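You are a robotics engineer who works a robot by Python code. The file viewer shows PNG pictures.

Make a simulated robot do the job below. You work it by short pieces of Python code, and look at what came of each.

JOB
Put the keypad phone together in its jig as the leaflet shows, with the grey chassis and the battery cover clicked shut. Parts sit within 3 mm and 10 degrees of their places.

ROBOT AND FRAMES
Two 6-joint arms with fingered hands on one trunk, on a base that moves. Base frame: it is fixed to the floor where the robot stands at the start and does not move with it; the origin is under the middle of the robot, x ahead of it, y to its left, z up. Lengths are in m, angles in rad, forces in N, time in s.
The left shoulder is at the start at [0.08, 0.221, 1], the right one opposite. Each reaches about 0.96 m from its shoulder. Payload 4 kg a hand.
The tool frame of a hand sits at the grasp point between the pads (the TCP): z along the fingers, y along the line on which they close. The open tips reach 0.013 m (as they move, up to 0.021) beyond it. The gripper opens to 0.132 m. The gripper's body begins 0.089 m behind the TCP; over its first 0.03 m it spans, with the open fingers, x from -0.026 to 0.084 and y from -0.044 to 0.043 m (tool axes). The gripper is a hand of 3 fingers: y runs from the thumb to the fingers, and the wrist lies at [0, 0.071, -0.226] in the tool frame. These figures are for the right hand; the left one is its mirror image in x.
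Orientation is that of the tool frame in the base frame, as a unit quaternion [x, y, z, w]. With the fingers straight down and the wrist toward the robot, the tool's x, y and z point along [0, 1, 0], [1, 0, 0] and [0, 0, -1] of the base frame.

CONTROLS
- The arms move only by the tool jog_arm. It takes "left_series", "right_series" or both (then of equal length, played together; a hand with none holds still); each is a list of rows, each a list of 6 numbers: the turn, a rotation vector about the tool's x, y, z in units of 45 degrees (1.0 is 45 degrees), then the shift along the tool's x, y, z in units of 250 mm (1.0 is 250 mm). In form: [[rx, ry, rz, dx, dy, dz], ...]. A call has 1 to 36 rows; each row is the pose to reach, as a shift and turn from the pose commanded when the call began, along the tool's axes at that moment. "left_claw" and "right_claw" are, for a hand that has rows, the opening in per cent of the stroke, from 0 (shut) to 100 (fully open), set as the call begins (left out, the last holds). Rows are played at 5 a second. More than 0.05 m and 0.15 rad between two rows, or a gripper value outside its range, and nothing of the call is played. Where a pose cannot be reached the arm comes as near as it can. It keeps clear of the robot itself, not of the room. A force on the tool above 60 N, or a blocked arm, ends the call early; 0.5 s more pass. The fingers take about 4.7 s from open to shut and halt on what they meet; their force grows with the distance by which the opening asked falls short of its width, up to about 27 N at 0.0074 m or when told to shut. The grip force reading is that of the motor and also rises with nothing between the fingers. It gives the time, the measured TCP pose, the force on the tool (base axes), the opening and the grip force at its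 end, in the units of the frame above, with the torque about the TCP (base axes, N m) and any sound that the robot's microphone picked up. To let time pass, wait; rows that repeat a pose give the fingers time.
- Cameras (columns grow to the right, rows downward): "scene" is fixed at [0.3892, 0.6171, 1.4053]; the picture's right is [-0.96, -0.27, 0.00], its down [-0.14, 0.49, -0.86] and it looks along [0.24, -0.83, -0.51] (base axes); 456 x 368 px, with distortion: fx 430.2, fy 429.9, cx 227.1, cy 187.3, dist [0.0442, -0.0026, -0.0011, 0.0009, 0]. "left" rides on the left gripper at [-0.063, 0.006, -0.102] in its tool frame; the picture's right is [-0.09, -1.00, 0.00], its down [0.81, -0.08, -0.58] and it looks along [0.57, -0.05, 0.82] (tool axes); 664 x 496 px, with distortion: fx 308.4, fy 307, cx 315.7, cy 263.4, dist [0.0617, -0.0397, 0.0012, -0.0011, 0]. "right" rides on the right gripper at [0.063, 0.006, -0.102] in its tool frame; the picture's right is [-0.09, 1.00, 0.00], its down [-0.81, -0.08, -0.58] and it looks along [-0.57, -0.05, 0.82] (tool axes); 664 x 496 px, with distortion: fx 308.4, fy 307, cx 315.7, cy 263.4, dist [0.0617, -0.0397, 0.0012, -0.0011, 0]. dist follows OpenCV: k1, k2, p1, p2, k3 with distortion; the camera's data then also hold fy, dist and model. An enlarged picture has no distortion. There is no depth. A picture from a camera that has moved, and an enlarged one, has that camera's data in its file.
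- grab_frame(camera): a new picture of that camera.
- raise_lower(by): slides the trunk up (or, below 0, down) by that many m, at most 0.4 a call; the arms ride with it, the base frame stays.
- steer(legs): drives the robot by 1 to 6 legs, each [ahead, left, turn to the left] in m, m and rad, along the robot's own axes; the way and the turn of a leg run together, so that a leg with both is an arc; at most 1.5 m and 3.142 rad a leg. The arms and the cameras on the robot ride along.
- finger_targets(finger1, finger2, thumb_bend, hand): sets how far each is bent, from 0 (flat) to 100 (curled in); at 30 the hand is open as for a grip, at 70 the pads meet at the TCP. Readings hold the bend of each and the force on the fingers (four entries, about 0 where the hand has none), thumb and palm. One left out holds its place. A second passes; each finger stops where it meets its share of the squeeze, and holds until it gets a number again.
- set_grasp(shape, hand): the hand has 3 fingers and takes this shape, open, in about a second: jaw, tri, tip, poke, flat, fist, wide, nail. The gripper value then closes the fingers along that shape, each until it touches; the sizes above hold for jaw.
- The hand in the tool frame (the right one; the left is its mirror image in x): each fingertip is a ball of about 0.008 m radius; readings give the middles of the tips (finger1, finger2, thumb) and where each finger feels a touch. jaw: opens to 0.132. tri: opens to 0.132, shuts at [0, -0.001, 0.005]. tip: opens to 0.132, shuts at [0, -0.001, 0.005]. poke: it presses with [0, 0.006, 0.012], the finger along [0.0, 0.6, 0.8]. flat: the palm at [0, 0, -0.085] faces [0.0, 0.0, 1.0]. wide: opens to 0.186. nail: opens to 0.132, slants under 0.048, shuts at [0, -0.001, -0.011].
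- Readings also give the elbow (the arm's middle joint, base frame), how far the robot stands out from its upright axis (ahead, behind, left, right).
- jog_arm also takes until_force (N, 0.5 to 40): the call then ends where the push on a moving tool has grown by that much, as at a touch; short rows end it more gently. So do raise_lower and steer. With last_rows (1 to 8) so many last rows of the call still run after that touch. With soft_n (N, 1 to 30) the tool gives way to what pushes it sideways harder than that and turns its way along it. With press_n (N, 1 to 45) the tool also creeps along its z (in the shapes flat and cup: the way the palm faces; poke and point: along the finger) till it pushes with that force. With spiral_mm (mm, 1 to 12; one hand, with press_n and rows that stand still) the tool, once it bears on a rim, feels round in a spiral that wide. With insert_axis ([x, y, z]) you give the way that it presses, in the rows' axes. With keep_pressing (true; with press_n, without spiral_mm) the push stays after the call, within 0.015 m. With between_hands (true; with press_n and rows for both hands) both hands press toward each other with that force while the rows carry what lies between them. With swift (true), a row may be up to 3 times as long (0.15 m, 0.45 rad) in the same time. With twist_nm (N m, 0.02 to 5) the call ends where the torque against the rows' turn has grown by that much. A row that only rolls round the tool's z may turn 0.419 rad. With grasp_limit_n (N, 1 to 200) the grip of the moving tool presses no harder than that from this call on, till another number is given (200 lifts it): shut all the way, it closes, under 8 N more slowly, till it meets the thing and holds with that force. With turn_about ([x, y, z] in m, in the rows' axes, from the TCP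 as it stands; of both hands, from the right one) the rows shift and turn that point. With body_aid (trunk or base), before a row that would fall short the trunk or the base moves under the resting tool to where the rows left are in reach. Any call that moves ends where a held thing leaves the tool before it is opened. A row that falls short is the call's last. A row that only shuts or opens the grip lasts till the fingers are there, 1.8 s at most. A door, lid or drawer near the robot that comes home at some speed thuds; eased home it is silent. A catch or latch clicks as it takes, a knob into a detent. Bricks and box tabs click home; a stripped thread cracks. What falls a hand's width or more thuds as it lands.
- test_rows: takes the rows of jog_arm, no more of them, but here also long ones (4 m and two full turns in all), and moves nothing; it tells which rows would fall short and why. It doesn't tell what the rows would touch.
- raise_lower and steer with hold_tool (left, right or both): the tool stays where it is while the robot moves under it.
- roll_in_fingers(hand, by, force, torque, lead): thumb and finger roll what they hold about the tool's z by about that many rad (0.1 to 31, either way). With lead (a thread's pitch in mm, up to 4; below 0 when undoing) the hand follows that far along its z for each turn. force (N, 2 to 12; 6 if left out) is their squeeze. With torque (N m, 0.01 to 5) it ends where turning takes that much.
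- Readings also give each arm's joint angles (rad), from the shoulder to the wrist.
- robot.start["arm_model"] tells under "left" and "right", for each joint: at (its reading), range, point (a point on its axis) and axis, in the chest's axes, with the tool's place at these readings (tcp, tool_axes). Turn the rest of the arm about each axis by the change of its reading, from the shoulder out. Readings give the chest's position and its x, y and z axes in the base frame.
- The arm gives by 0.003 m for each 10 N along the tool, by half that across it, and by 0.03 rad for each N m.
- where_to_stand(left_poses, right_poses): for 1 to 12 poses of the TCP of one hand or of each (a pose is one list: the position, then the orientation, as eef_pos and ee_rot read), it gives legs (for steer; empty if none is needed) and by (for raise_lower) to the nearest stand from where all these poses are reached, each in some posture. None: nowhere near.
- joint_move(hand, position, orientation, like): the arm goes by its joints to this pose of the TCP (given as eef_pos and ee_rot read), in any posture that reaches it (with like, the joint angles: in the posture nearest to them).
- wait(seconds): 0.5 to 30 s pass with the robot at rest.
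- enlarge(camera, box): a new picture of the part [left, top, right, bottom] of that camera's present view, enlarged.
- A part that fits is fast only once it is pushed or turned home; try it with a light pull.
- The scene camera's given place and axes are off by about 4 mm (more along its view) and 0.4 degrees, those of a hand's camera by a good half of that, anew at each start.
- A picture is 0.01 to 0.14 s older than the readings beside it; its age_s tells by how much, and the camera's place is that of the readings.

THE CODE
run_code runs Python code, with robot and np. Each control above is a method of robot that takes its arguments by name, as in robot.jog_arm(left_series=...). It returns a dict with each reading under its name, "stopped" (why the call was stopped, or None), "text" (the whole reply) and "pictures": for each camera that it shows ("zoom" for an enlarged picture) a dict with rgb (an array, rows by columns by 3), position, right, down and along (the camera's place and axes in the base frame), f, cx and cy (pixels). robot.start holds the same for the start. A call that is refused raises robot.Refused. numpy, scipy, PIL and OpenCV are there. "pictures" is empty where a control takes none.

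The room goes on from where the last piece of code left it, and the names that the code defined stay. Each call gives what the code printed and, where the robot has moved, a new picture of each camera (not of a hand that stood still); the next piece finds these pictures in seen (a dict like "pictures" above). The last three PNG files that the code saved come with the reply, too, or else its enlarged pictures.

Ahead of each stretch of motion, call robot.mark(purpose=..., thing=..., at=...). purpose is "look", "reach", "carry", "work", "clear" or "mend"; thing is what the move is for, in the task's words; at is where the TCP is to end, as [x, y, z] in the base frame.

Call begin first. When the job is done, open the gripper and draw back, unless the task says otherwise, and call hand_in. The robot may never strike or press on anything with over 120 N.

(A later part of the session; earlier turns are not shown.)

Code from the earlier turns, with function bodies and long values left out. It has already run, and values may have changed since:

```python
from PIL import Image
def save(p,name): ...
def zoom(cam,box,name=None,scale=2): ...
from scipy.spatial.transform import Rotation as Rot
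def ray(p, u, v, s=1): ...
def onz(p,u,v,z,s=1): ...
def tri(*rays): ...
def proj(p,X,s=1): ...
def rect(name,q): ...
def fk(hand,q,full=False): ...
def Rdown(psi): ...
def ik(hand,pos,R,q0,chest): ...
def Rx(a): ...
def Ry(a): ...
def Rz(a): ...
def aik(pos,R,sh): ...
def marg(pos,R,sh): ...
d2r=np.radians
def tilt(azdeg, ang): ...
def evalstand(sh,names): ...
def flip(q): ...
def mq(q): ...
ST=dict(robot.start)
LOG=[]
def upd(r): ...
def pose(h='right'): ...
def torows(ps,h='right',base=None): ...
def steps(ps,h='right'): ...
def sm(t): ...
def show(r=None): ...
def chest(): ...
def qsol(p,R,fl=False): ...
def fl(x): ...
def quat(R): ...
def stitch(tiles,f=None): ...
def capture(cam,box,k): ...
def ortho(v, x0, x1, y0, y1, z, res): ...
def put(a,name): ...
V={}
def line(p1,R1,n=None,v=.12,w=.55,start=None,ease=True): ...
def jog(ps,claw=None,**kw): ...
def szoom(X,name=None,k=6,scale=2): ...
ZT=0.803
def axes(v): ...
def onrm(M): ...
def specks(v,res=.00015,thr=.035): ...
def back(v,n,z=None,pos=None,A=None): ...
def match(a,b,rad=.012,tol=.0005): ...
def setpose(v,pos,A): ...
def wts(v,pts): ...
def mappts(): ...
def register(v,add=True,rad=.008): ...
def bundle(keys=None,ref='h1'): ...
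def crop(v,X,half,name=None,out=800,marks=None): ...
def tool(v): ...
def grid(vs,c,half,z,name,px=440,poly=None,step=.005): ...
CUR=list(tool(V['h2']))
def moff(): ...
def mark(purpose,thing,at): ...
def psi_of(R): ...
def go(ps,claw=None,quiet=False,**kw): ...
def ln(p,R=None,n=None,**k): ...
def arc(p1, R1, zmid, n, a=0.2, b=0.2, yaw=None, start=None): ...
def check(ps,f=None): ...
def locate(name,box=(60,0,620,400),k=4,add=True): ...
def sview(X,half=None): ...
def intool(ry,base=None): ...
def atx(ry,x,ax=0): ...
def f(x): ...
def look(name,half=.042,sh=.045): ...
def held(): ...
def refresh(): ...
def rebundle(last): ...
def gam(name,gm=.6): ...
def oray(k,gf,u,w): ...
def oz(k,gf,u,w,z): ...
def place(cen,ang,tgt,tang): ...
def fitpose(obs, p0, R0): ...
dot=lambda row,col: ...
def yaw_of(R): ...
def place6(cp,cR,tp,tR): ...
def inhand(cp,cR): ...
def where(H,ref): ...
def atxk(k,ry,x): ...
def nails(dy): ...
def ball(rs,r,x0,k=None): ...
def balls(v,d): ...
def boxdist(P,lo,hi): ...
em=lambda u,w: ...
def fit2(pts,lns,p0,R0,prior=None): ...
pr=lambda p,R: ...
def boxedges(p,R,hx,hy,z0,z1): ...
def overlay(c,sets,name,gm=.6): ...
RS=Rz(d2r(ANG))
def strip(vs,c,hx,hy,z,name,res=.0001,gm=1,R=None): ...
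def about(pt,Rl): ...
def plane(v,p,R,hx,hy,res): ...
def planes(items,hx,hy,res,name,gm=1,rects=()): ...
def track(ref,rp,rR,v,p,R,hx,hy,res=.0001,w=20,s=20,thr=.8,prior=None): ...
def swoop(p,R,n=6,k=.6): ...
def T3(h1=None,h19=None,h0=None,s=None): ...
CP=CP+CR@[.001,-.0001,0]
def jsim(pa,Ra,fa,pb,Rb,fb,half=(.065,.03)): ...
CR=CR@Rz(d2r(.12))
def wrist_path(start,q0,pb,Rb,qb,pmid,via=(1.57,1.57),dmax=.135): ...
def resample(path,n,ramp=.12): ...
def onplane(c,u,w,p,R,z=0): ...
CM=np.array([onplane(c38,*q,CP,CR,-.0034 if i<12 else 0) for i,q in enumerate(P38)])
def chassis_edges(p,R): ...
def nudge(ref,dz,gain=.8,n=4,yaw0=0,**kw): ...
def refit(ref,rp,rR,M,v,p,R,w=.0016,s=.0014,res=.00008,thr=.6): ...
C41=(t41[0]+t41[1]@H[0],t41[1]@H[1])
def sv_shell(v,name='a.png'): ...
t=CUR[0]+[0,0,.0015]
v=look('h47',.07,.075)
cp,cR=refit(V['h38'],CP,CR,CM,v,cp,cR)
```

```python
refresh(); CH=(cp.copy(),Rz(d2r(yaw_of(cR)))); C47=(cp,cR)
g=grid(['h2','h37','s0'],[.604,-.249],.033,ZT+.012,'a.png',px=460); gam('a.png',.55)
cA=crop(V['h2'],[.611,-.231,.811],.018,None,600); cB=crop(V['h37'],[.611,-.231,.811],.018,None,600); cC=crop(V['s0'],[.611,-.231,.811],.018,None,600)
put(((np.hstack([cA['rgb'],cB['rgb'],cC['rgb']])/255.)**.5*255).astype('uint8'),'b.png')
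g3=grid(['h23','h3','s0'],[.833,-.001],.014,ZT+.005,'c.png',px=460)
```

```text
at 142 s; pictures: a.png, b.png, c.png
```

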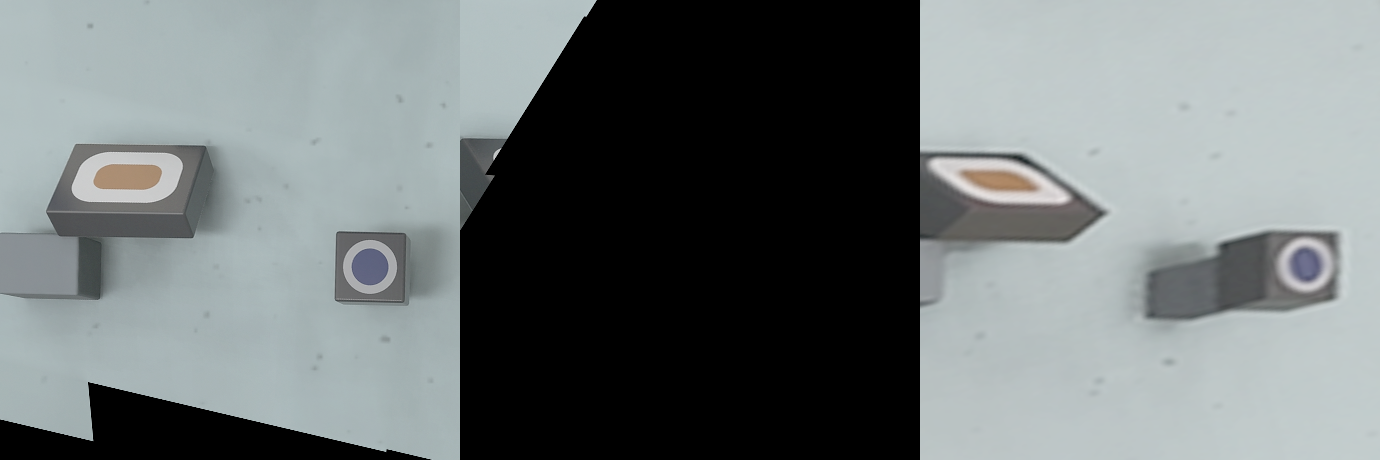

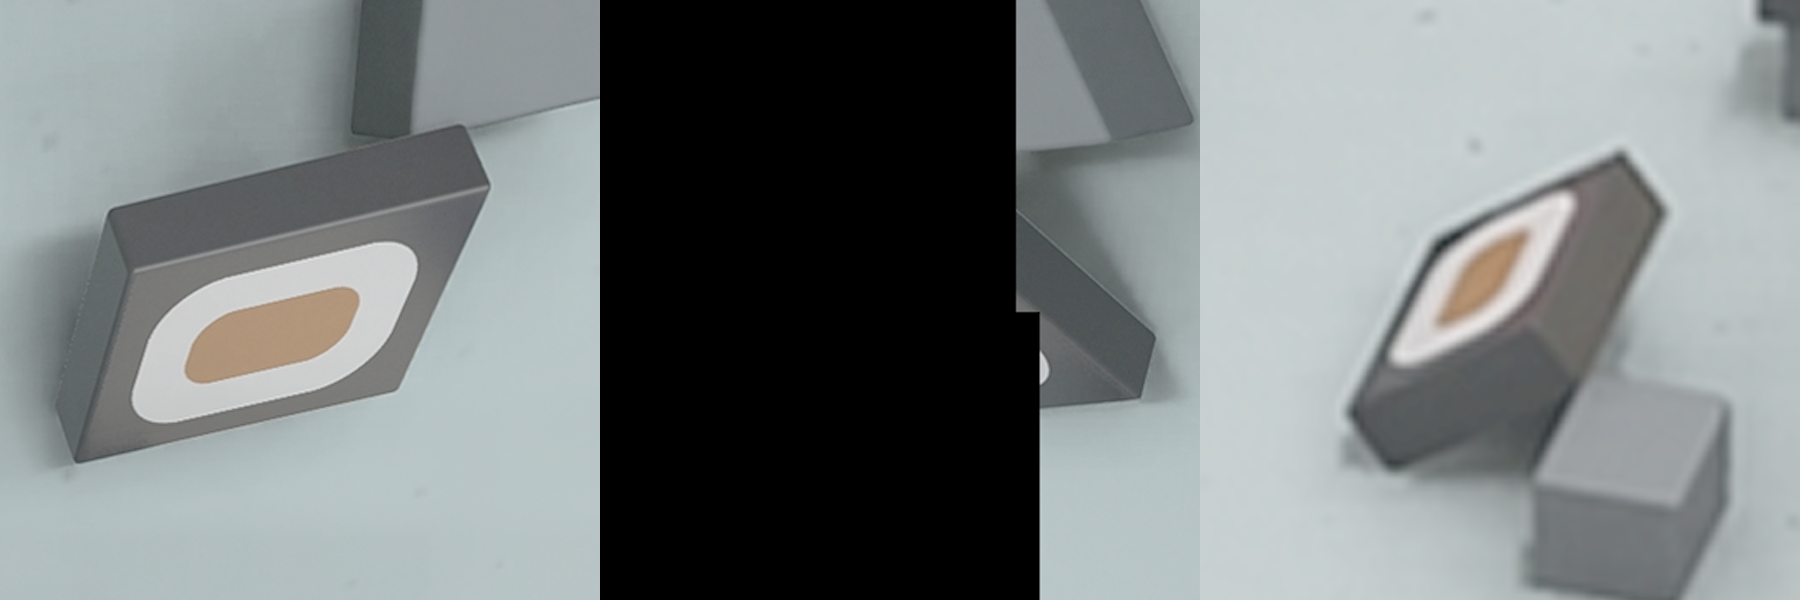

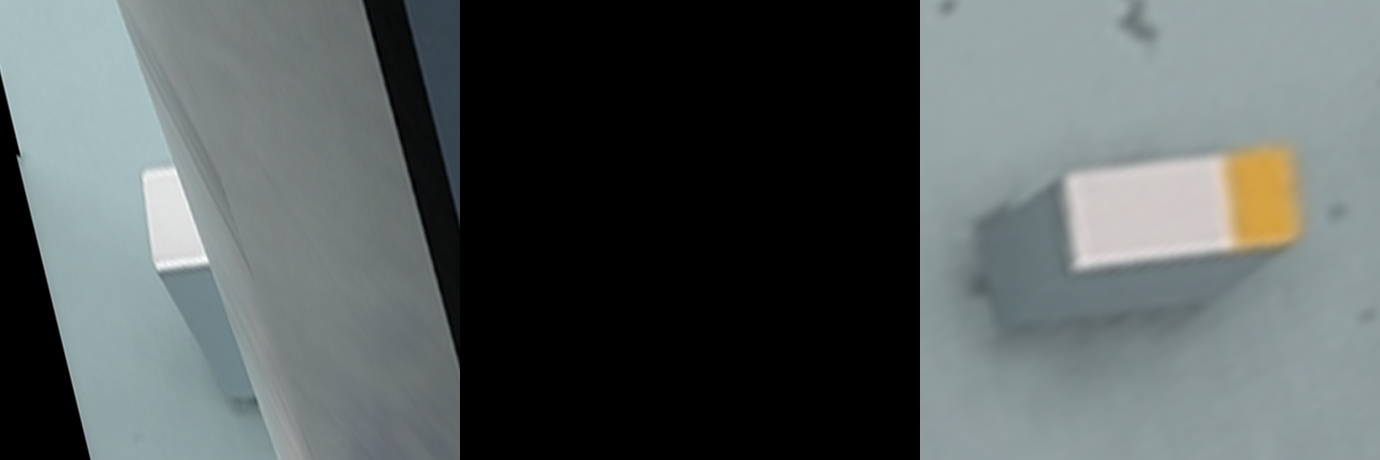

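```python
r=robot.grab_frame(camera='scene'); im=Image.fromarray(np.asarray(r['pictures']['scene']['rgb']).astype('uint8')); im.resize((im.width*2,im.height*2),Image.LANCZOS).save('c.png')
def sees(X,half=.01):
    out=[]
    for k,v in V.items():
        try:
            d=(np.array(X)-v['position'])@v['along']
            if d<=0: continue
            u,w=proj(v,X)[0]; H_,W_=np.asarray(v['rgb']).shape[:2]
            if 0<u<W_ and 0<w<H_ and np.asarray(v['rgb'])[int(w),int(u)].sum()>0: out.append((k,round(d/v['f']*1e3,3),np.round(v['position']-X,2)))
        except Exception as e: pass
    return out
for n,X in dict(motor=(.8343,-.0028,.806),cam=(.5985,-.269,.815),spk=(.611,-.234,.81)).items():
    print(n); [print('  ',s) for s in sees(np.array(X))]
sv=sview([.82,.01,.805],40); put(np.asarray(sv['rgb']).astype('uint8'),'a.png'); print(sv['rgb'].shape)
```

```text
motor
   ('s0', np.float64(0.357), array([-0.44,  0.62,  0.6 ]))
   ('h1', np.float64(0.255), array([-0.26, -0.26,  0.22]))
   ('h6', np.float64(0.176), array([-0.16, -0.19,  0.13]))
   ('h8', np.float64(0.181), array([-0.16, -0.18,  0.13]))
   ('h23', np.float64(0.144), array([-0.19, -0.1 ,  0.11]))
   ('h24', np.float64(0.143), array([-0.19, -0.1 ,  0.11]))
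   ('h25', np.float64(0.143), array([-0.19, -0.1 ,  0.11]))
   ('h26', np.float64(0.143), array([-0.19, -0.1 ,  0.11]))
   ('h27', np.float64(0.153), array([-0.19, -0.1 ,  0.12]))
   ('h38', np.float64(0.203), array([-0.17, -0.27,  0.14]))
cam
   ('s0', np.float64(0.419), array([-0.21,  0.89,  0.59]))
   ('h1', np.float64(0.148), array([-0.02,  0.  ,  0.21]))
   ('h2', np.float64(0.1), array([-0.02, -0.02,  0.14]))
   ('h0', np.float64(0.495), array([-0.07,  0.07,  0.85]))
   ('h19', np.float64(0.091), array([ 0.01, -0.09,  0.09]))
   ('h20', np.float64(0.088), array([ 0.01, -0.09,  0.09]))
   ('h21', np.float64(0.087), array([ 0.01, -0.09,  0.09]))
   ('h22', np.float64(0.095), array([ 0.01, -0.09,  0.1 ]))
   ('h40', np.float64(0.144), array([0.13, 0.13, 0.14]))
   ('h41', np.float64(0.136), array([0.12, 0.14, 0.13]))
   ('h42', np.float64(0.135), array([0.13, 0.14, 0.13]))
   ('h43', np.float64(0.134), array([0.13, 0.14, 0.12]))
   ('h44', np.float64(0.133), array([0.12, 0.14, 0.12]))
   ('h45', np.float64(0.134), array([0.12, 0.14, 0.12]))
   ('h46', np.float64(0.134), array([0.12, 0.14, 0.13]))
   ('h47', np.float64(0.153), array([0.13, 0.14, 0.15]))
spk
   ('s0', np.float64(0.41), array([-0.22,  0.85,  0.6 ]))
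   ('h1', np.float64(0.156), array([-0.04, -0.03,  0.21]))
   ('h2', np.float64(0.105), array([-0.03, -0.06,  0.15]))
   ('h0', np.float64(0.484), array([-0.08,  0.04,  0.86]))
   ('h19', np.float64(0.111), array([ 0.  , -0.12,  0.1 ]))
   ('h20', np.float64(0.108), array([ 0.  , -0.12,  0.09]))
   ('h21', np.float64(0.107), array([-0.  , -0.12,  0.09]))
   ('h22', np.float64(0.115), array([-0.  , -0.12,  0.1 ]))
   ('h40', np.float64(0.144), array([0.11, 0.1 , 0.15]))
   ('h41', np.float64(0.135), array([0.11, 0.1 , 0.13]))
   ('h42', np.float64(0.134), array([0.11, 0.1 , 0.13]))
   ('h43', np.float64(0.132), array([0.11, 0.1 , 0.13]))
   ('h44', np.float64(0.132), array([0.11, 0.1 , 0.13]))
   ('h45', np.float64(0.132), array([0.11, 0.1 , 0.13]))
   ('h46', np.float64(0.133), array([0.11, 0.1 , 0.13]))
   ('h47', np.float64(0.152), array([0.11, 0.1 , 0.16]))
(374, 481, 3)
at 142 s; pictures: c.png, a.png
```

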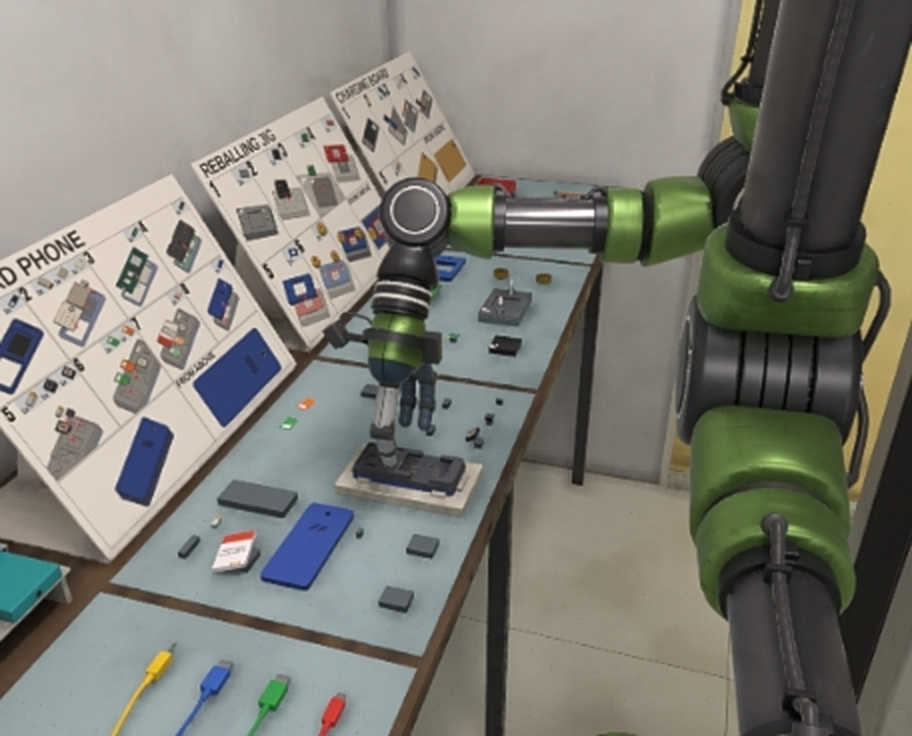

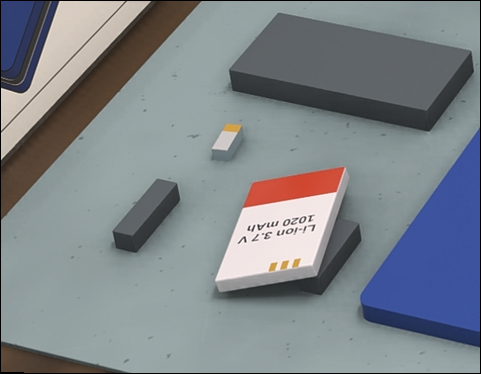

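```python
z=zoom('scene',[0,180,76,241],'a.png',2)
g=strip(['h47'],C47[0]+RS@[.03,0,0],.032,.027,C47[0][2]-.0034,'b.png',res=.00007,gm=.6)
gm_=grid(['s0','h6','h24'],(.83,.0),.06,ZT,'c.png',500)
```

```text
at 142 s; pictures: a.png, b.png, c.png
```

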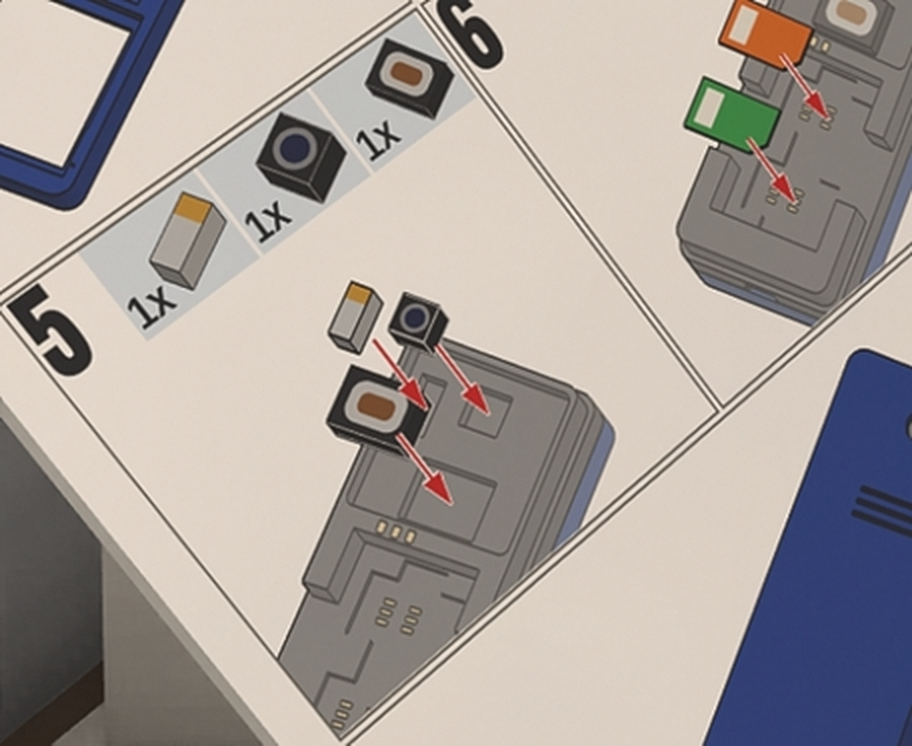

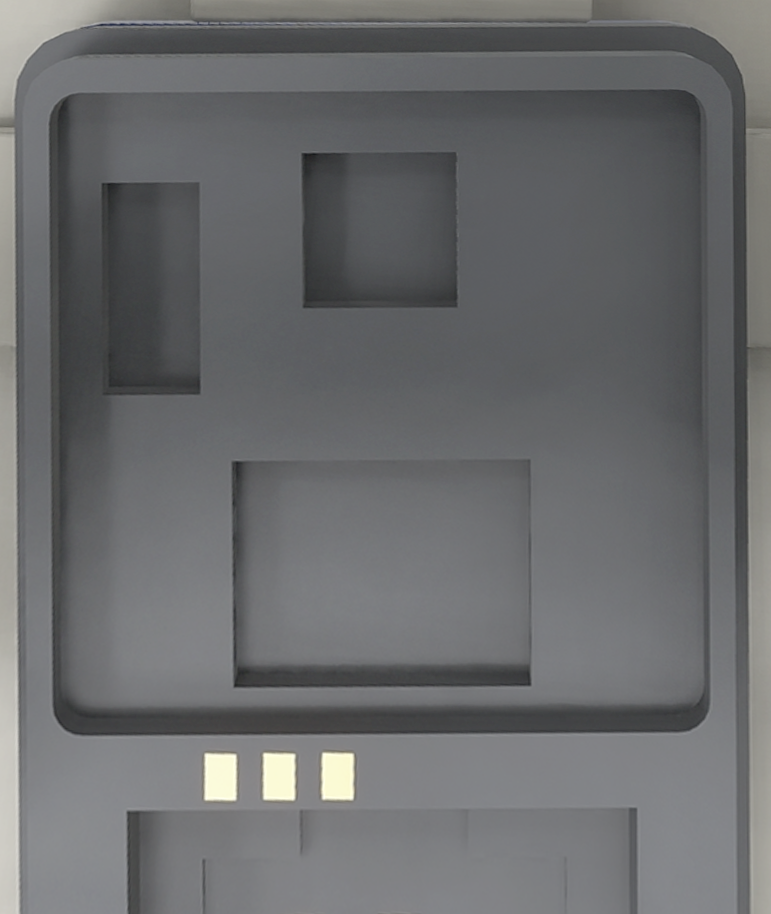

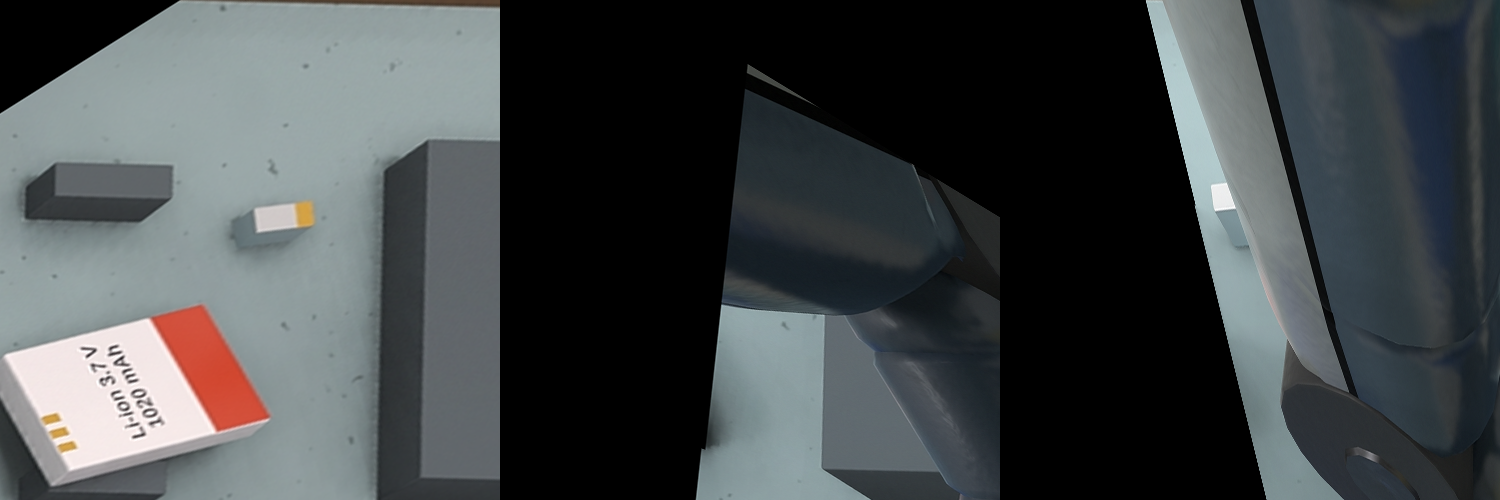

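```python
for dy in (10.5,15,20,25,30,35):
    c,n=nails(dy); print(dy,np.round(c,1).tolist(),np.round(n,1).tolist(),'gap',round(n[0,1]-n[2,1],1))
seenw=set()
for r in LOG:
    if r.get('right_shape')=='nail':
        t=np.array(r['right_fingertips']); w=round(r['right_gripper_width']*1e3)
        if w not in seenw and w<40: seenw.add(w); print(r['clock'],r['right_gripper_width'],(t*1e3).round(1).tolist(),r['right_finger forces'],r['right_bend'] if 'right_bend' in r else '')
sv=sview([.8343,-.0028,.806]); cM=crop(sv,np.array([.8343,-.0028,.806]),.012,'a.png',700); svM=sv
c2=crop(V['h24'],np.array([.8343,-.0028,.806]),.012,'b.png',700)
c3=crop(V['h1'],np.array([.8343,-.0028,.806]),.012,'c.png',700)
```

```text
10.5 [[12.0, 4.6, -11.1], [-12.0, 6.2, -12.0], [0.0, -5.1, -12.8]] [[12.0, -1.5, -4.3], [-12.0, 0.1, -5.1], [0.0, -2.1, -3.1]] gap 0.6
15 [[12.0, 6.9, -11.0], [-12.0, 8.3, -11.9], [0.0, -7.4, -12.7]] [[12.0, 0.9, -4.1], [-12.0, 2.3, -4.9], [0.0, -4.6, -2.9]] gap 5.5
20 [[12.0, 9.5, -11.0], [-12.0, 10.6, -11.8], [0.0, -9.9, -12.6]] [[12.0, 3.6, -3.9], [-12.0, 4.8, -4.7], [0.0, -7.5, -2.8]] gap 11.1
25 [[12.0, 12.0, -10.9], [-12.0, 13.0, -11.7], [0.0, -12.5, -12.5]] [[12.0, 6.3, -3.6], [-12.0, 7.3, -4.4], [0.0, -10.3, -2.6]] gap 16.6
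30 [[12.0, 14.5, -10.8], [-12.0, 15.3, -11.5], [0.0, -15.1, -12.4]] [[12.0, 9.0, -3.4], [-12.0, 9.8, -4.2], [0.0, -13.1, -2.4]] gap 22.1
35 [[12.0, 17.1, -10.7], [-12.0, 17.6, -11.4], [0.0, -17.6, -12.3]] [[12.0, 11.7, -3.2], [-12.0, 12.3, -3.9], [0.0, -16.0, -2.3]] gap 27.7
26.2 0.0185 [[12.4, 16.4, -10.7], [-11.8, 17.0, -10.8], [-0.4, -18.0, -11.7]] [0.0, 0.1, 0.0, 0.0, 0.0, 0.1] [70.0, 70.0, 49.0]
37.0 0.033 [[12.4, 24.9, -10.7], [-11.2, 25.5, -11.5], [0.4, -24.7, -12.3]] [2.1, 2.1, 0.0, 0.0, 4.6, 0.0] [64.0, 64.0, 48.0]
53.5 0.0002 [[11.2, 5.0, -11.1], [-11.7, 6.3, -12.1], [0.4, -5.1, -12.9]] [0.0, 0.0, 0.1, 0.1, 0.1, 0.0] [76.0, 76.0, 61.0]
62.8 0.0365 [[12.2, 26.3, -11.9], [-11.3, 26.0, -10.8], [0.3, -27.4, -12.1]] [2.0, 1.5, 0.1, 0.0, 3.7, 0.1] [64.0, 63.0, 48.0]
77.0 0.0118 [[12.2, 13.8, -9.8], [-11.7, 14.2, -9.9], [-0.5, -16.3, -12.5]] [0.1, 0.1, 0.0, 0.0, 0.0, 0.0] [71.0, 71.0, 52.0]
79.1 0.0129 [[12.3, 14.2, -10.5], [-12.1, 14.1, -10.5], [-0.5, -16.3, -12.5]] [0.5, 0.5, 0.1, 0.0, 0.7, 0.0] [72.0, 72.0, 52.0]
80.5 0.004 [[12.2, 11.1, -11.4], [-12.5, 7.7, -11.7], [-0.4, -11.4, -12.7]] [2.7, 0.0, 0.1, 0.0, 4.1, 0.0] [73.0, 75.0, 57.0]
82.2 0.0032 [[12.2, 11.6, -10.4], [-12.5, 7.7, -11.7], [-0.2, -10.4, -11.9]] [2.0, 0.0, 0.1, 0.1, 3.8, 0.0] [73.0, 75.0, 57.0]
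92.7 0.0083 [[12.3, 12.8, -10.9], [-12.0, 12.0, -11.3], [0.5, -13.0, -12.7]] [0.0, 0.0, 0.1, 0.0, 0.1, 0.0] [72.0, 73.0, 54.0]
96.0 0.0388 [[12.0, 26.6, -11.0], [-12.6, 28.0, -11.2], [-0.1, -29.7, -10.9]] [0.1, 0.1, 0.0, 0.0, 0.1, 0.0] [62.0, 62.0, 48.0]
100.7 0.0323 [[11.6, 22.7, -10.7], [-12.0, 23.2, -11.1], [-0.2, -26.8, -11.6]] [2.6, 4.2, 0.0, 0.0, 6.7, 0.0] [65.0, 66.0, 48.0]
at 142 s; pictures: a.png, b.png, c.png
```

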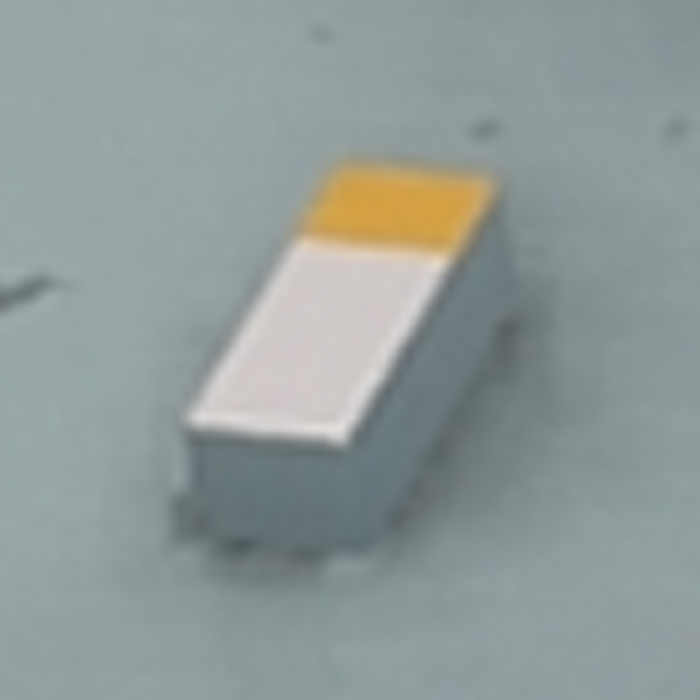

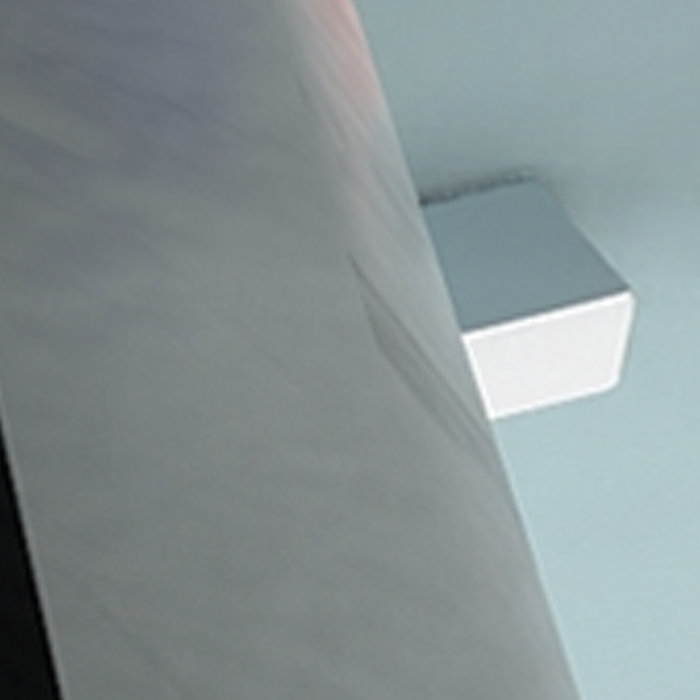

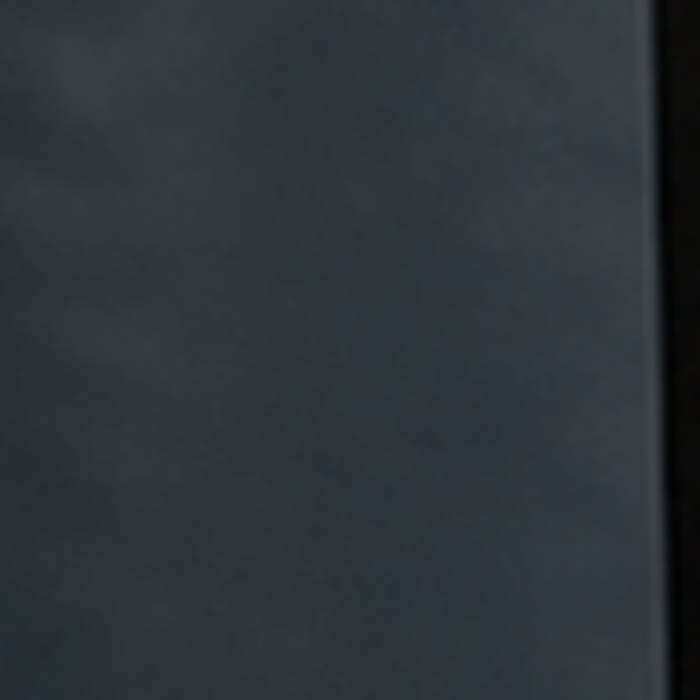

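```python
mm=1e-3
obs=[((7*mm,3*mm,0),ray(cM,335,160)),((7*mm,-3*mm,0),ray(cM,500,178)),((-7*mm,-3*mm,0),ray(cM,348,445)),((-7*mm,3*mm,0),ray(cM,184,425)),
((-7*mm,-3*mm,0),ray(c2,635,291)),((-7*mm,3*mm,0),ray(c2,617,386)),((-7*mm,-3*mm,-5*mm),ray(c2,540,181))]
MP,MR=fit2(obs,[],np.array([.8343,-.0028,.808]),Rz(d2r(-83)),prior=lambda p,R:np.r_[R[:2,2]*.1,(p[2]-ZT-.005)*.5])
def pinch(pp,pR,side,dyaw,pt,tx=4,roll=0):
    # tool pose that has the part's top centre at tool point pt (mm); side: part-frame azimuth of tool y
    R=pR@Rz(d2r(side))@Rx(d2r(roll))@Rdown(dyaw)@Rx(d2r(tx)); return pp-R@(np.array(pt)*mm),R
gp,gR=pinch(MP,MR,180,-10,(6,-2,-4.6),4,0)
print(gp,psi_of(gR),gR[:,2])
c,n=nails(22.8)
def topart(X,gp,gR,pp,pR): return np.round(((gp+np.array(X)*mm@gR.T)-pp)@pR*1e3,1)
for roll in (0,6,-6):
    gp,gR=pinch(MP,MR,180,-10,(6,-2,-4.6),4,roll)
    print(roll,'balls',topart(c,gp,gR,MP,MR).tolist(),'f1',topart([n[0]-[4.8,0,0],n[0]+[4.8,0,0]],gp,gR,MP,MR).tolist(),'th',topart([n[2]+[4.8,0,0],n[2]-[4.8,0,0]],gp,gR,MP,MR).tolist())
    TP=C47[0]+C47[1]@np.array([41.88,16.1,0])*mm
    p2,R2=pinch(TP,C47[1],180,-10,(6,-2,-4.6),4,roll)
    print(qsol(gp,gR),qsol(p2,R2))
```

```text
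pose [ 0.8344 -0.0029  0.8081] yaw -82.37 normal [-0. -0.  1.] res [0.04 0.06 0.16 0.16 0.08 0.04 0.28] [-0.   -0.    0.05] sd [0.03 0.02 0.03 0.03 0.03 0.19]
[ 0.8404 -0.0015  0.8034] 87.62628385868186 [-0.0029 -0.0697 -0.9976]
0 balls [[-14.1, -3.6, 5.4], [-11.1, 20.2, 6.1], [9.7, 4.4, 8.6]] f1 [[-7.1, 0.0, -1.4], [-8.8, -9.4, -1.4]] th [[7.3, -0.1, -1.4], [8.9, 9.4, -1.4]]
None [-0.5995 -0.0823  0.      1.5443 -0.644  -0.973  -2.1156]
6 balls [[-14.1, -3.0, 5.7], [-11.1, 20.8, 4.0], [9.7, 5.3, 8.1]] f1 [[-7.1, -0.1, -1.4], [-8.8, -9.5, -0.4]] th [[7.3, -0.2, -1.4], [8.9, 9.2, -2.4]]
None [-0.6506 -0.0441  0.      1.4942 -0.7308 -1.0505 -2.0984]
-6 balls [[-14.1, -4.1, 5.0], [-11.1, 19.5, 8.2], [9.7, 3.5, 9.0]] f1 [[-7.1, 0.2, -1.4], [-8.8, -9.2, -2.3]] th [[7.3, 0.1, -1.4], [8.9, 9.5, -0.5]]
None [-0.5437 -0.1163  0.      1.5818 -0.5459 -0.8914 -2.1442]
at 142 s; pictures: none, as the robot has not moved
```

```python
def qs2(p,R,d):
    q=aik(np.array(p),R,chest()+[.0766,-.221,0]+np.array(d))
    if q is None: return -1
    q[0]*=-1; return mq(q)
CH0,CHR=C47
cf=lambda x,y,z=0:CH0+CHR@(np.array([x,y,z])*mm)
T4=Rx(d2r(4))
PS=dict(mot=pinch(MP,MR,180,-10,(6,-2,-4.6),4,-6),motP=pinch(cf(41.9,16.1),CHR,180,-10,(6,-2,-4.6),4,-6),
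cam=([.5985,-.269,.813],Rdown(167)@T4),camP=(cf(46,0),Rdown(167)@T4),
spk=([.611,-.234,.806],tilt(0,37)@Rdown(180)@T4),spk0=([.611,-.234,.806],tilt(0,37)@Rdown(0)@T4),spk90=([.611,-.234,.806],tilt(0,37)@Rdown(90)@T4),spkP=(cf(22,0),Rdown(179)@T4),spkP0=(cf(22,0),Rdown(-1)@T4),
simG=([.844,-.203,.80],Rdown(180)@T4),simO=([.843,-.252,.80],Rdown(163)@T4),simP=(cf(-33,0,-8),Rdown(179)@T4),
bat=([.788,.039,.81],tilt(12,17)@Rdown(192)),batP=(cf(-20,0),Rdown(89)),cov=([.72,.006,.806],Rdown(-1)),covP=(cf(0,0),Rdown(89)))
print('     ',' '.join('%6s'%k for k in PS))
for d in [(0,0,z) for z in (0.05,0,-.04,-.08,-.12,-.16,-.2)]+[(0,.1,z) for z in (0.05,0,-.04,-.08)]:
    print(d,' '.join('%6.2f'%qs2(p,R,d) for p,R in PS.values()))
print(ST['trunk travel'] if 'trunk travel' in ST else [k for k in ST])
```

```text
mot   motP    cam   camP    spk   spk0  spk90   spkP  spkP0   simG   simO   simP    bat   batP    cov   covP
(0, 0, 0.05)  -1.00   0.97   0.63   0.97   0.00  -1.00   0.10   0.73   0.06   0.30   0.49   0.89  -1.00   0.24  -1.00   0.26
(0, 0, 0)  -1.00   0.86   0.52   0.85  -0.00  -1.00   0.07   0.63  -0.12   0.18   0.56   0.78   0.01   0.11   0.06   0.13
(0, 0, -0.04)  -1.00   0.78   0.45   0.77  -0.00  -0.32  -0.05   0.56  -0.24   0.14   0.48   0.70   0.34   0.01   0.10   0.03
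(0, 0, -0.08)  -1.00   0.72   0.39   0.70  -0.01  -0.60  -0.16   0.50  -0.35   0.10   0.41   0.58   0.31  -0.09  -0.04  -0.07
(0, 0, -0.12)   0.23   0.62   0.34   0.63  -0.01  -0.75  -0.25   0.44  -0.46   0.08   0.36   0.47   0.28  -0.18  -0.16  -0.16
(0, 0, -0.16)   0.10   0.52   0.25   0.53  -0.01  -0.88  -0.33   0.39  -0.56   0.06   0.32   0.36   0.26  -0.27  -0.26  -0.24
(0, 0, -0.2)  -0.00   0.44   0.15   0.45  -0.01  -0.99  -0.41   0.35  -0.66   0.04   0.28   0.27   0.25  -0.35  -0.36  -0.33
(0, 0.1, 0.05)  -1.00   0.58   0.13   0.64   0.02  -1.00   0.29   0.27  -0.01  -0.02   0.32   0.40   0.12   0.36   0.02   0.37
(0, 0.1, 0)  -1.00   0.50   0.08   0.54   0.01  -1.00   0.18   0.21  -0.19  -0.05   0.20   0.32   0.15   0.24   0.09   0.25
(0, 0.1, -0.04)   0.24   0.45   0.05   0.47   0.01  -0.31   0.08   0.17  -0.31  -0.06   0.15   0.27   0.13   0.15  -0.05   0.16
(0, 0.1, -0.08)   0.28   0.41   0.03   0.42   0.01  -0.59  -0.01   0.14  -0.43  -0.07   0.12   0.23   0.12   0.05  -0.18   0.07
['stopped', 'text', 'clock', 'left_eef_pos', 'left_ee_rot', 'left_force', 'left_ft_torque', 'left_gripper_width', 'left_finger_force', 'left_shape', 'left_bend', 'left_finger forces', 'left_fingertips', 'left_joint angles', 'left_elbow', 'right_eef_pos', 'right_ee_rot', 'right_force', 'right_ft_torque', 'right_gripper_width', 'right_finger_force', 'right_shape', 'right_bend', 'right_finger forces', 'right_fingertips', 'right_joint angles', 'right_elbow', 'trunk travel left (down, up)', 'robot x, y, heading', 'stands out', 'chest position', 'chest axes', 'pictures', 'arm_model', "left joints allow a turn about the tool's z of", "right joints allow a turn about the tool's z of", 'right_touch', 'stopped in row 12 (right hand)', 'left_mean force', 'right_mean force', 'heard', 'stopped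 in row 8 (right hand)']
at 142 s; pictures: none, as the robot has not moved
```

```python
keys=['mot','motP','cam','camP','spk','spkP','simG','simO','simP','bat','batP','cov','covP']
res=[]
for dx in np.arange(-.08,.05,.02):
  for dy in np.arange(-.1,.21,.025):
    for dz in np.arange(-.2,.09,.04):
        m=[qs2(*PS[k],(dx,dy,dz)) for k in keys]; res.append(((dx,dy,dz),m))
print(keys)
for name,idx in (('all',range(13)),('nospk',[i for i in range(13) if i!=4]),('first9',range(9)),('last4',range(9,13))):
    print(name)
    for d,m in sorted(res,key=lambda r:-min(r[1][i] for i in idx))[:4]: print('  ',np.round(d,3),np.round(m,2))
print(qsol(*PS['spk']),qsol(*PS['simG']),ST['stands out'],ST['trunk travel left (down, up)'])
print([(j['range']) for j in robot.start['arm_model']['right']['joints']] if 'joints' in robot.start['arm_model']['right'] else robot.start['arm_model']['right'])
```

```text
['mot', 'motP', 'cam', 'camP', 'spk', 'spkP', 'simG', 'simO', 'simP', 'bat', 'batP', 'cov', 'covP']
all
   [0.02  0.125 0.   ] [0.19 0.4  0.35 0.45 0.1  0.09 0.06 0.08 0.18 0.11 0.27 0.03 0.28]
   [0.04  0.125 0.   ] [0.36 0.42 0.45 0.48 0.11 0.11 0.07 0.07 0.22 0.13 0.26 0.01 0.27]
   [0.04 0.1  0.  ] [ 0.25  0.56  0.24  0.59  0.03  0.27 -0.04  0.17  0.43  0.18  0.21  0.04  0.23]
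   [0.02 0.1  0.  ] [-0.05  0.52  0.15  0.56  0.02  0.24 -0.05  0.19  0.37  0.17  0.23  0.06  0.24]
nospk
   [0.02  0.125 0.   ] [0.19 0.4  0.35 0.45 0.1  0.09 0.06 0.08 0.18 0.11 0.27 0.03 0.28]
   [0.04  0.125 0.   ] [0.36 0.42 0.45 0.48 0.11 0.11 0.07 0.07 0.22 0.13 0.26 0.01 0.27]
   [ 0.04   0.025 -0.04 ] [ 0.15  0.74  0.3   0.74 -0.07  0.56  0.06  0.4   0.62  0.32 -0.    0.    0.01]
   [ 0.04  0.05 -0.04] [ 0.32  0.71  0.03  0.7  -0.13  0.47 -0.03  0.31  0.59  0.27  0.03 -0.03  0.05]
first9
   [ 0.04 -0.05 -0.12] [ 0.18  0.62  0.33  0.62  0.16  0.54  0.24  0.5   0.48  0.4  -0.28 -0.11 -0.25]
   [ 0.    -0.075 -0.2  ] [ 0.12  0.53  0.2   0.46  0.12  0.48  0.21  0.44  0.39  0.36 -0.42 -0.23 -0.39]
   [-0.02 -0.05 -0.2 ] [ 0.14  0.56  0.21  0.5   0.11  0.42  0.15  0.39  0.39  0.31 -0.37 -0.26 -0.34]
   [ 0.02 -0.05 -0.16] [ 0.1   0.56  0.25  0.56  0.14  0.48  0.19  0.44  0.41  0.36 -0.34 -0.2  -0.32]
last4
   [0.02  0.075 0.04 ] [-1.    0.71 -0.08  0.74 -0.05  0.43 -0.12  0.38  0.61  0.26  0.28  0.27  0.3 ]
   [0.04  0.075 0.04 ] [-1.    0.75 -0.    0.78 -0.05  0.48 -0.12  0.36  0.68  0.27  0.26  0.23  0.28]
   [0.04 0.05 0.04] [-1.    0.86  0.09  0.87 -0.13  0.61  0.01  0.47  0.73  0.34  0.23  0.27  0.25]
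   [0.04  0.025 0.04 ] [-1.    0.94  0.44  0.94 -0.07  0.72  0.15  0.57  0.77  0.21  0.19  0.21  0.21]
[-0.1362 -0.0599  0.      1.4755 -0.0172 -1.2979 -3.0018] [-0.1809  0.2012  0.      1.1205 -0.231  -0.5775 -2.8162] [0.505, 0.29, 0.637, 0.308] [-0.753, 0.087]
{'at': [-0.08779, 1.38614, 0.0, 2.19807, -0.06231, 2.00277, 0.04119], 'range': [[-1.8675, 1.8675], [-1.15192, 2.16421], [0.0, 0.0], [0.03491, 2.56563], [-2.86234, 2.86234], [-2.00713, 2.00713], [-3.00197, 3.00197]], 'point': [[0.0763, -0.221, 0.104], [0.0766, -0.2209, 0.0004], [0.1869, -0.2112, -0.0199], [0.4509, -0.188, -0.0299], [0.438, -0.1891, 0.0852], [0.338, -0.1979, 0.295], [0.2933, -0.1978, 0.2412]], 'axis': [[0.0034, 0.0001, -1.0], [0.0877, -0.9961, 0.0002], [0.0, 0.0, 0.0], [0.0877, -0.9961, 0.0002], [-0.4297, -0.0377, 0.9022], [0.0316, -0.9991, -0.0267], [-0.6396, 0.0003, -0.7687]], 'slides': [False, False, False, False, False, False, False], 'tcp': [0.2682, -0.1978, 0.0691], 'tool_axes': [[0.0001, 1.0, 0.0004], [1.0, -0.0001, 0.0041], [0.0041, 0.0004, -1.0]]}
at 142 s; pictures: none, as the robot has not moved
```

```python
print(ST['left_eef_pos'],ST['left_elbow'],sorted(set(round(r['chest position'][2],2) for r in LOG if 'chest position' in r)))
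gp,gR=PS['mot']
hv=gp+[0,0,.12+.022]
def turnpath(p1,R1,yaw,n,lead=0.,zk=.6,ramp=.15,k=1.):
    p0,R0=CUR; p1=np.array(p1,float); rest=Rot.from_matrix((Rz(d2r(yaw))@R0).T@R1).as_rotvec(); out=[]
    t=(np.arange(n)+.5)/n; vel=np.minimum(1,np.minimum(t,1-t)/ramp); S_=np.cumsum(vel)/vel.sum()
    for i,s in enumerate(S_,1):
        t=i/n; p=p0+(p1-p0)*sm((t-lead)/(k-lead)); p[2]=p0[2]+(p1[2]-p0[2])*sm(t/zk)
        out.append((p,Rz(d2r(yaw)*s)@R0@Rot.from_rotvec(rest*s).as_matrix()))
    out[-1]=(p1,R1); return out
ps=turnpath(hv,gR,178.4,26)
print([None if qsol(p,R) is None else round(mq(qsol(p,R)),2) for p,R in ps])
def lean(ps,m=.08):
    # smallest smooth lean toward the robot that keeps the wrist in range
    need=[]
    for p,R in ps:
        az=np.degrees(np.arctan2(*(p-chest()-[.0766,-.221,0])[[1,0]]))
        for a in range(0,50):
            q=qsol(p,tilt(az+180,a)@R)
            if q is not None and mq(q)>m: break
        need.append((a,az))
    A=np.array([a for a,_ in need],float); i=np.arange(len(A))
    E=np.max([A[j]*np.exp(-.5*((i-j)/3.5)**2) for j in i],0); E[-1]=A[-1]; print(A,np.round(E))
    return [(p,tilt(az+180,e)@R) for (p,R),(a,az),e in zip(ps,need,E)]
ps=lean(turnpath(hv,gR,178.4,27,zk=1.)); check(ps)
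```

```text
[0.3046, 0.4977, 0.8469] [0.3358, 0.1023, 1.1293] [1.0, 1.4, 1.5]
[np.float64(0.57), np.float64(0.53), np.float64(0.46), np.float64(0.37), np.float64(0.28), np.float64(0.18), np.float64(0.09), np.float64(0.01), np.float64(-0.06), np.float64(-0.13), np.float64(-0.19), np.float64(-0.24), np.float64(-0.27), np.float64(-0.28), np.float64(-0.28), np.float64(-0.26), np.float64(-0.23), np.float64(-0.18), np.float64(-0.13), np.float64(-0.07), np.float64(-0.02), np.float64(0.03), np.float64(0.08), np.float64(0.12), np.float64(0.14), np.float64(0.15)]
[ 0.  0.  0.  0.  0.  0.  0.  0.  7. 12. 17. 21. 24. 26. 28. 29. 29. 29. 28. 26. 23. 19. 13.  0.  0.  0.  0.] [ 1.  1.  2.  3.  4.  6.  9. 12. 15. 18. 20. 23. 25. 27. 28. 29. 29. 29. 28. 27. 25. 22. 20. 16. 13. 10.  0.]
step 0.013 0.173 margins [0.58, 0.44, 0.25, 0.15, 0.1, 0.09, 0.09, 0.11, 0.17, 0.15] [-0.6353  0.7217  0.      0.7287 -0.6465 -1.8557 -0.9097]
every row is in reach
at 142 s; pictures: scene
```

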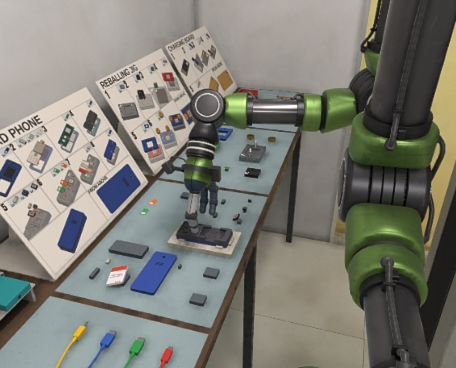

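```python
print([round(qs2(gp,gR,(0,0,z)),2) for z in (-.09,-.1,-.11,-.12)])
hv=gp+[0,0,.11+.02]
n=27; ps=turnpath(hv,gR,178.4,n,zk=1.,ramp=.1)
z0=CUR[0][2]
ps=[(np.array([p[0],p[1],z0+(hv[2]-z0)*sm((i/n-.4)/.6)]),R) for i,(p,R) in enumerate(ps,1)]
ps=[(p,tilt(205,17*np.sin(np.pi*i/n)**2)@R) for i,(p,R) in enumerate(ps,1)]
print([None if qsol(p,R) is None else float(round(mq(qsol(p,R)),2)) for p,R in ps]); check(ps)
```

```text
[-1, np.float64(0.04), np.float64(0.16), np.float64(0.23)]
[0.57, 0.53, 0.47, 0.41, 0.35, 0.3, 0.26, 0.22, 0.19, 0.16, 0.14, 0.11, 0.09, 0.07, 0.04, 0.02, 0.01, -0.0, 0.0, 0.01, 0.03, 0.06, 0.1, 0.13, 0.16, 0.18, 0.19]
step 0.013 0.133 margins [0.57, 0.41, 0.26, 0.16, 0.09, 0.02, 0.0, 0.06, 0.16, 0.19] [-0.6353  0.7389  0.      0.6611 -0.6383 -1.8153 -0.8784]
every row is in reach
at 142 s; pictures: scene
```

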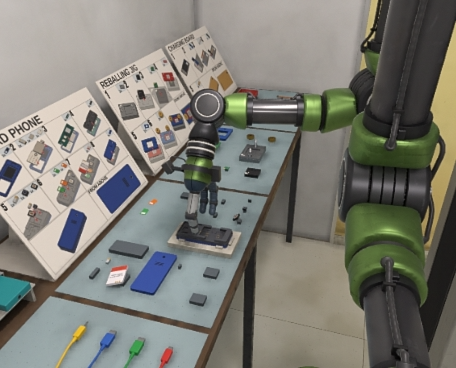

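```python
hv=gp+[0,0,.12+.014]
n=27; ps=turnpath(hv,gR,178.4,n,zk=1.,ramp=.1)
z0=CUR[0][2]
ps=[(np.array([p[0],p[1],z0+(hv[2]-z0)*sm((i/n-.4)/.6)]),R) for i,(p,R) in enumerate(ps,1)]
ps=[(p,tilt(205,23*np.sin(np.pi*(i/n)**1.2)**2)@R) for i,(p,R) in enumerate(ps,1)]
if check(ps):
    mark('reach','vibration motor',gp)
    upd(robot.set_grasp(shape='nail',hand='right'))
    go(ps,claw=10,grasp_limit_n=3)
    v=locate('h48'); crop(v,MP,.05,'a.png',900)
```

```text
step 0.013 0.139 margins [0.57, 0.39, 0.25, 0.17, 0.15, 0.1, 0.04, 0.05, 0.15, 0.18] [-0.6353  0.7325  0.      0.6849 -0.6409 -1.8293 -0.8892]
every row is in reach
t 149.1 stop None pos [0.8455 0.0003 0.9362] psi 86.8 z [ 0.1002 -0.0625 -0.993 ] F [0.6, -0.8, 0.8] w 0.013 gf 0.1 [0.0, 0.0, 0.0, 0.1, 0.0, 0.0]
   q [-0.635, 0.742, 0.0, 0.67, -0.642, -1.826, -0.878] chest [0.2539, -0.0581, 1.5002] tips [[0.0113, 0.0146, -0.0098], [-0.0115, 0.0149, -0.0109], [-0.0004, -0.0163, -0.0117]]
h48 (113, 176, 0.042) tool [ 0.843  -0.0009  0.9376] psi 86.85 z [ 0.1008 -0.0645 -0.9928] vs aim mm [ 2.13  0.54 -0.45] vs reading [-2.5 -1.2  1.4]
at 149 s; pictures: scene, right, a.png
```

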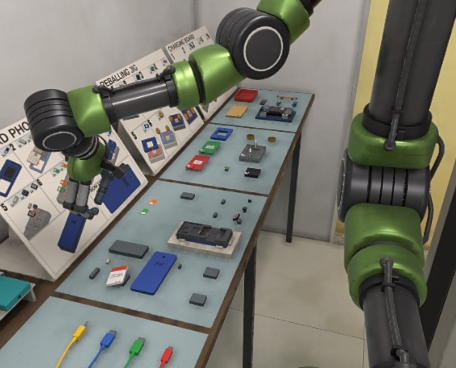

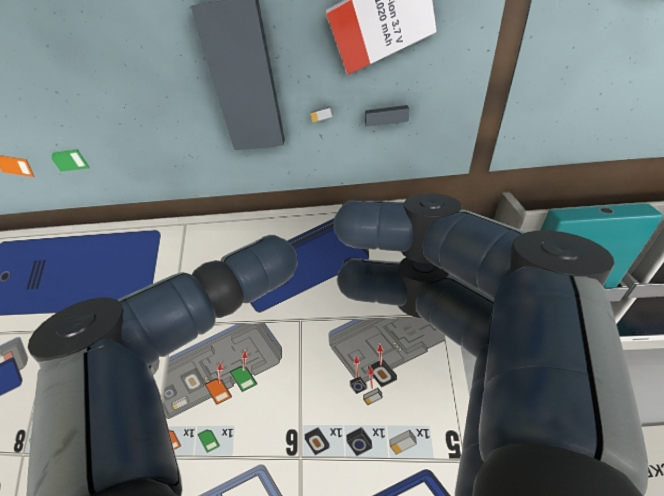

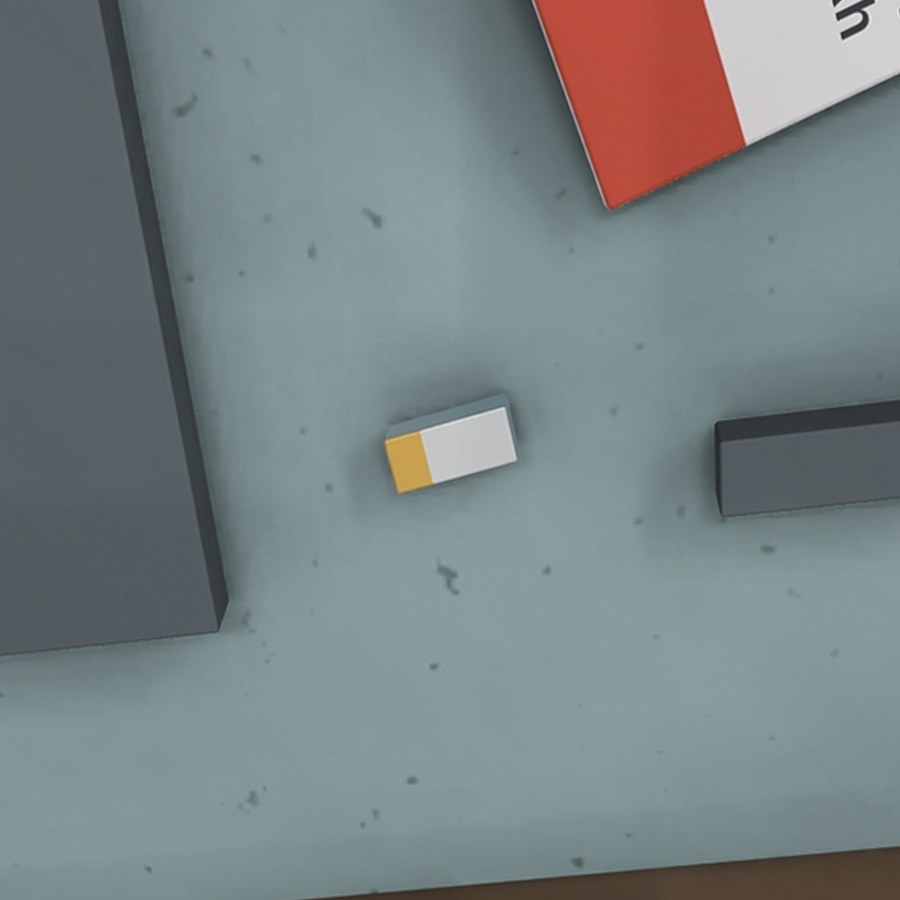

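```python
z=zoom('right',[160,290,460,460]); put(np.ascontiguousarray(np.asarray(z['rgb']).astype('uint8')[::-1,::-1]),'c.png')
vs=capture('right',[0,120,110,200],6); setpose(vs,v['position'],axes(v)); V['h48s']=vs
r=upd(robot.raise_lower(by=-.12)); show(r); CUR[0]=CUR[0]-[0,0,.12]
v=look('h49',.03,.03)
```

```text
t 151.1 stop None pos [ 0.845  -0.0003  0.8175] psi 86.8 z [ 0.1022 -0.0626 -0.9928] F [0.8, -0.2, -0.4] w 0.013 gf 0.1 [0.0, 0.0, 0.0, 0.0, 0.0, 0.1]
   q [-0.635, 0.738, 0.0, 0.677, -0.642, -1.829, -0.88] chest [0.2541, -0.0592, 1.3806] tips [[0.0113, 0.0146, -0.0098], [-0.0115, 0.0149, -0.0109], [-0.0004, -0.0163, -0.0117]]
h49 (53, 103, 0.024) tool [ 0.8426 -0.0016  0.8183] psi 86.81 z [ 0.1024 -0.0635 -0.9927] vs aim mm [-0.42 -0.67  0.76] vs reading [-2.4 -1.3  0.8]
at 151 s; pictures: scene, right, left, c.png, a.png, b.png
```

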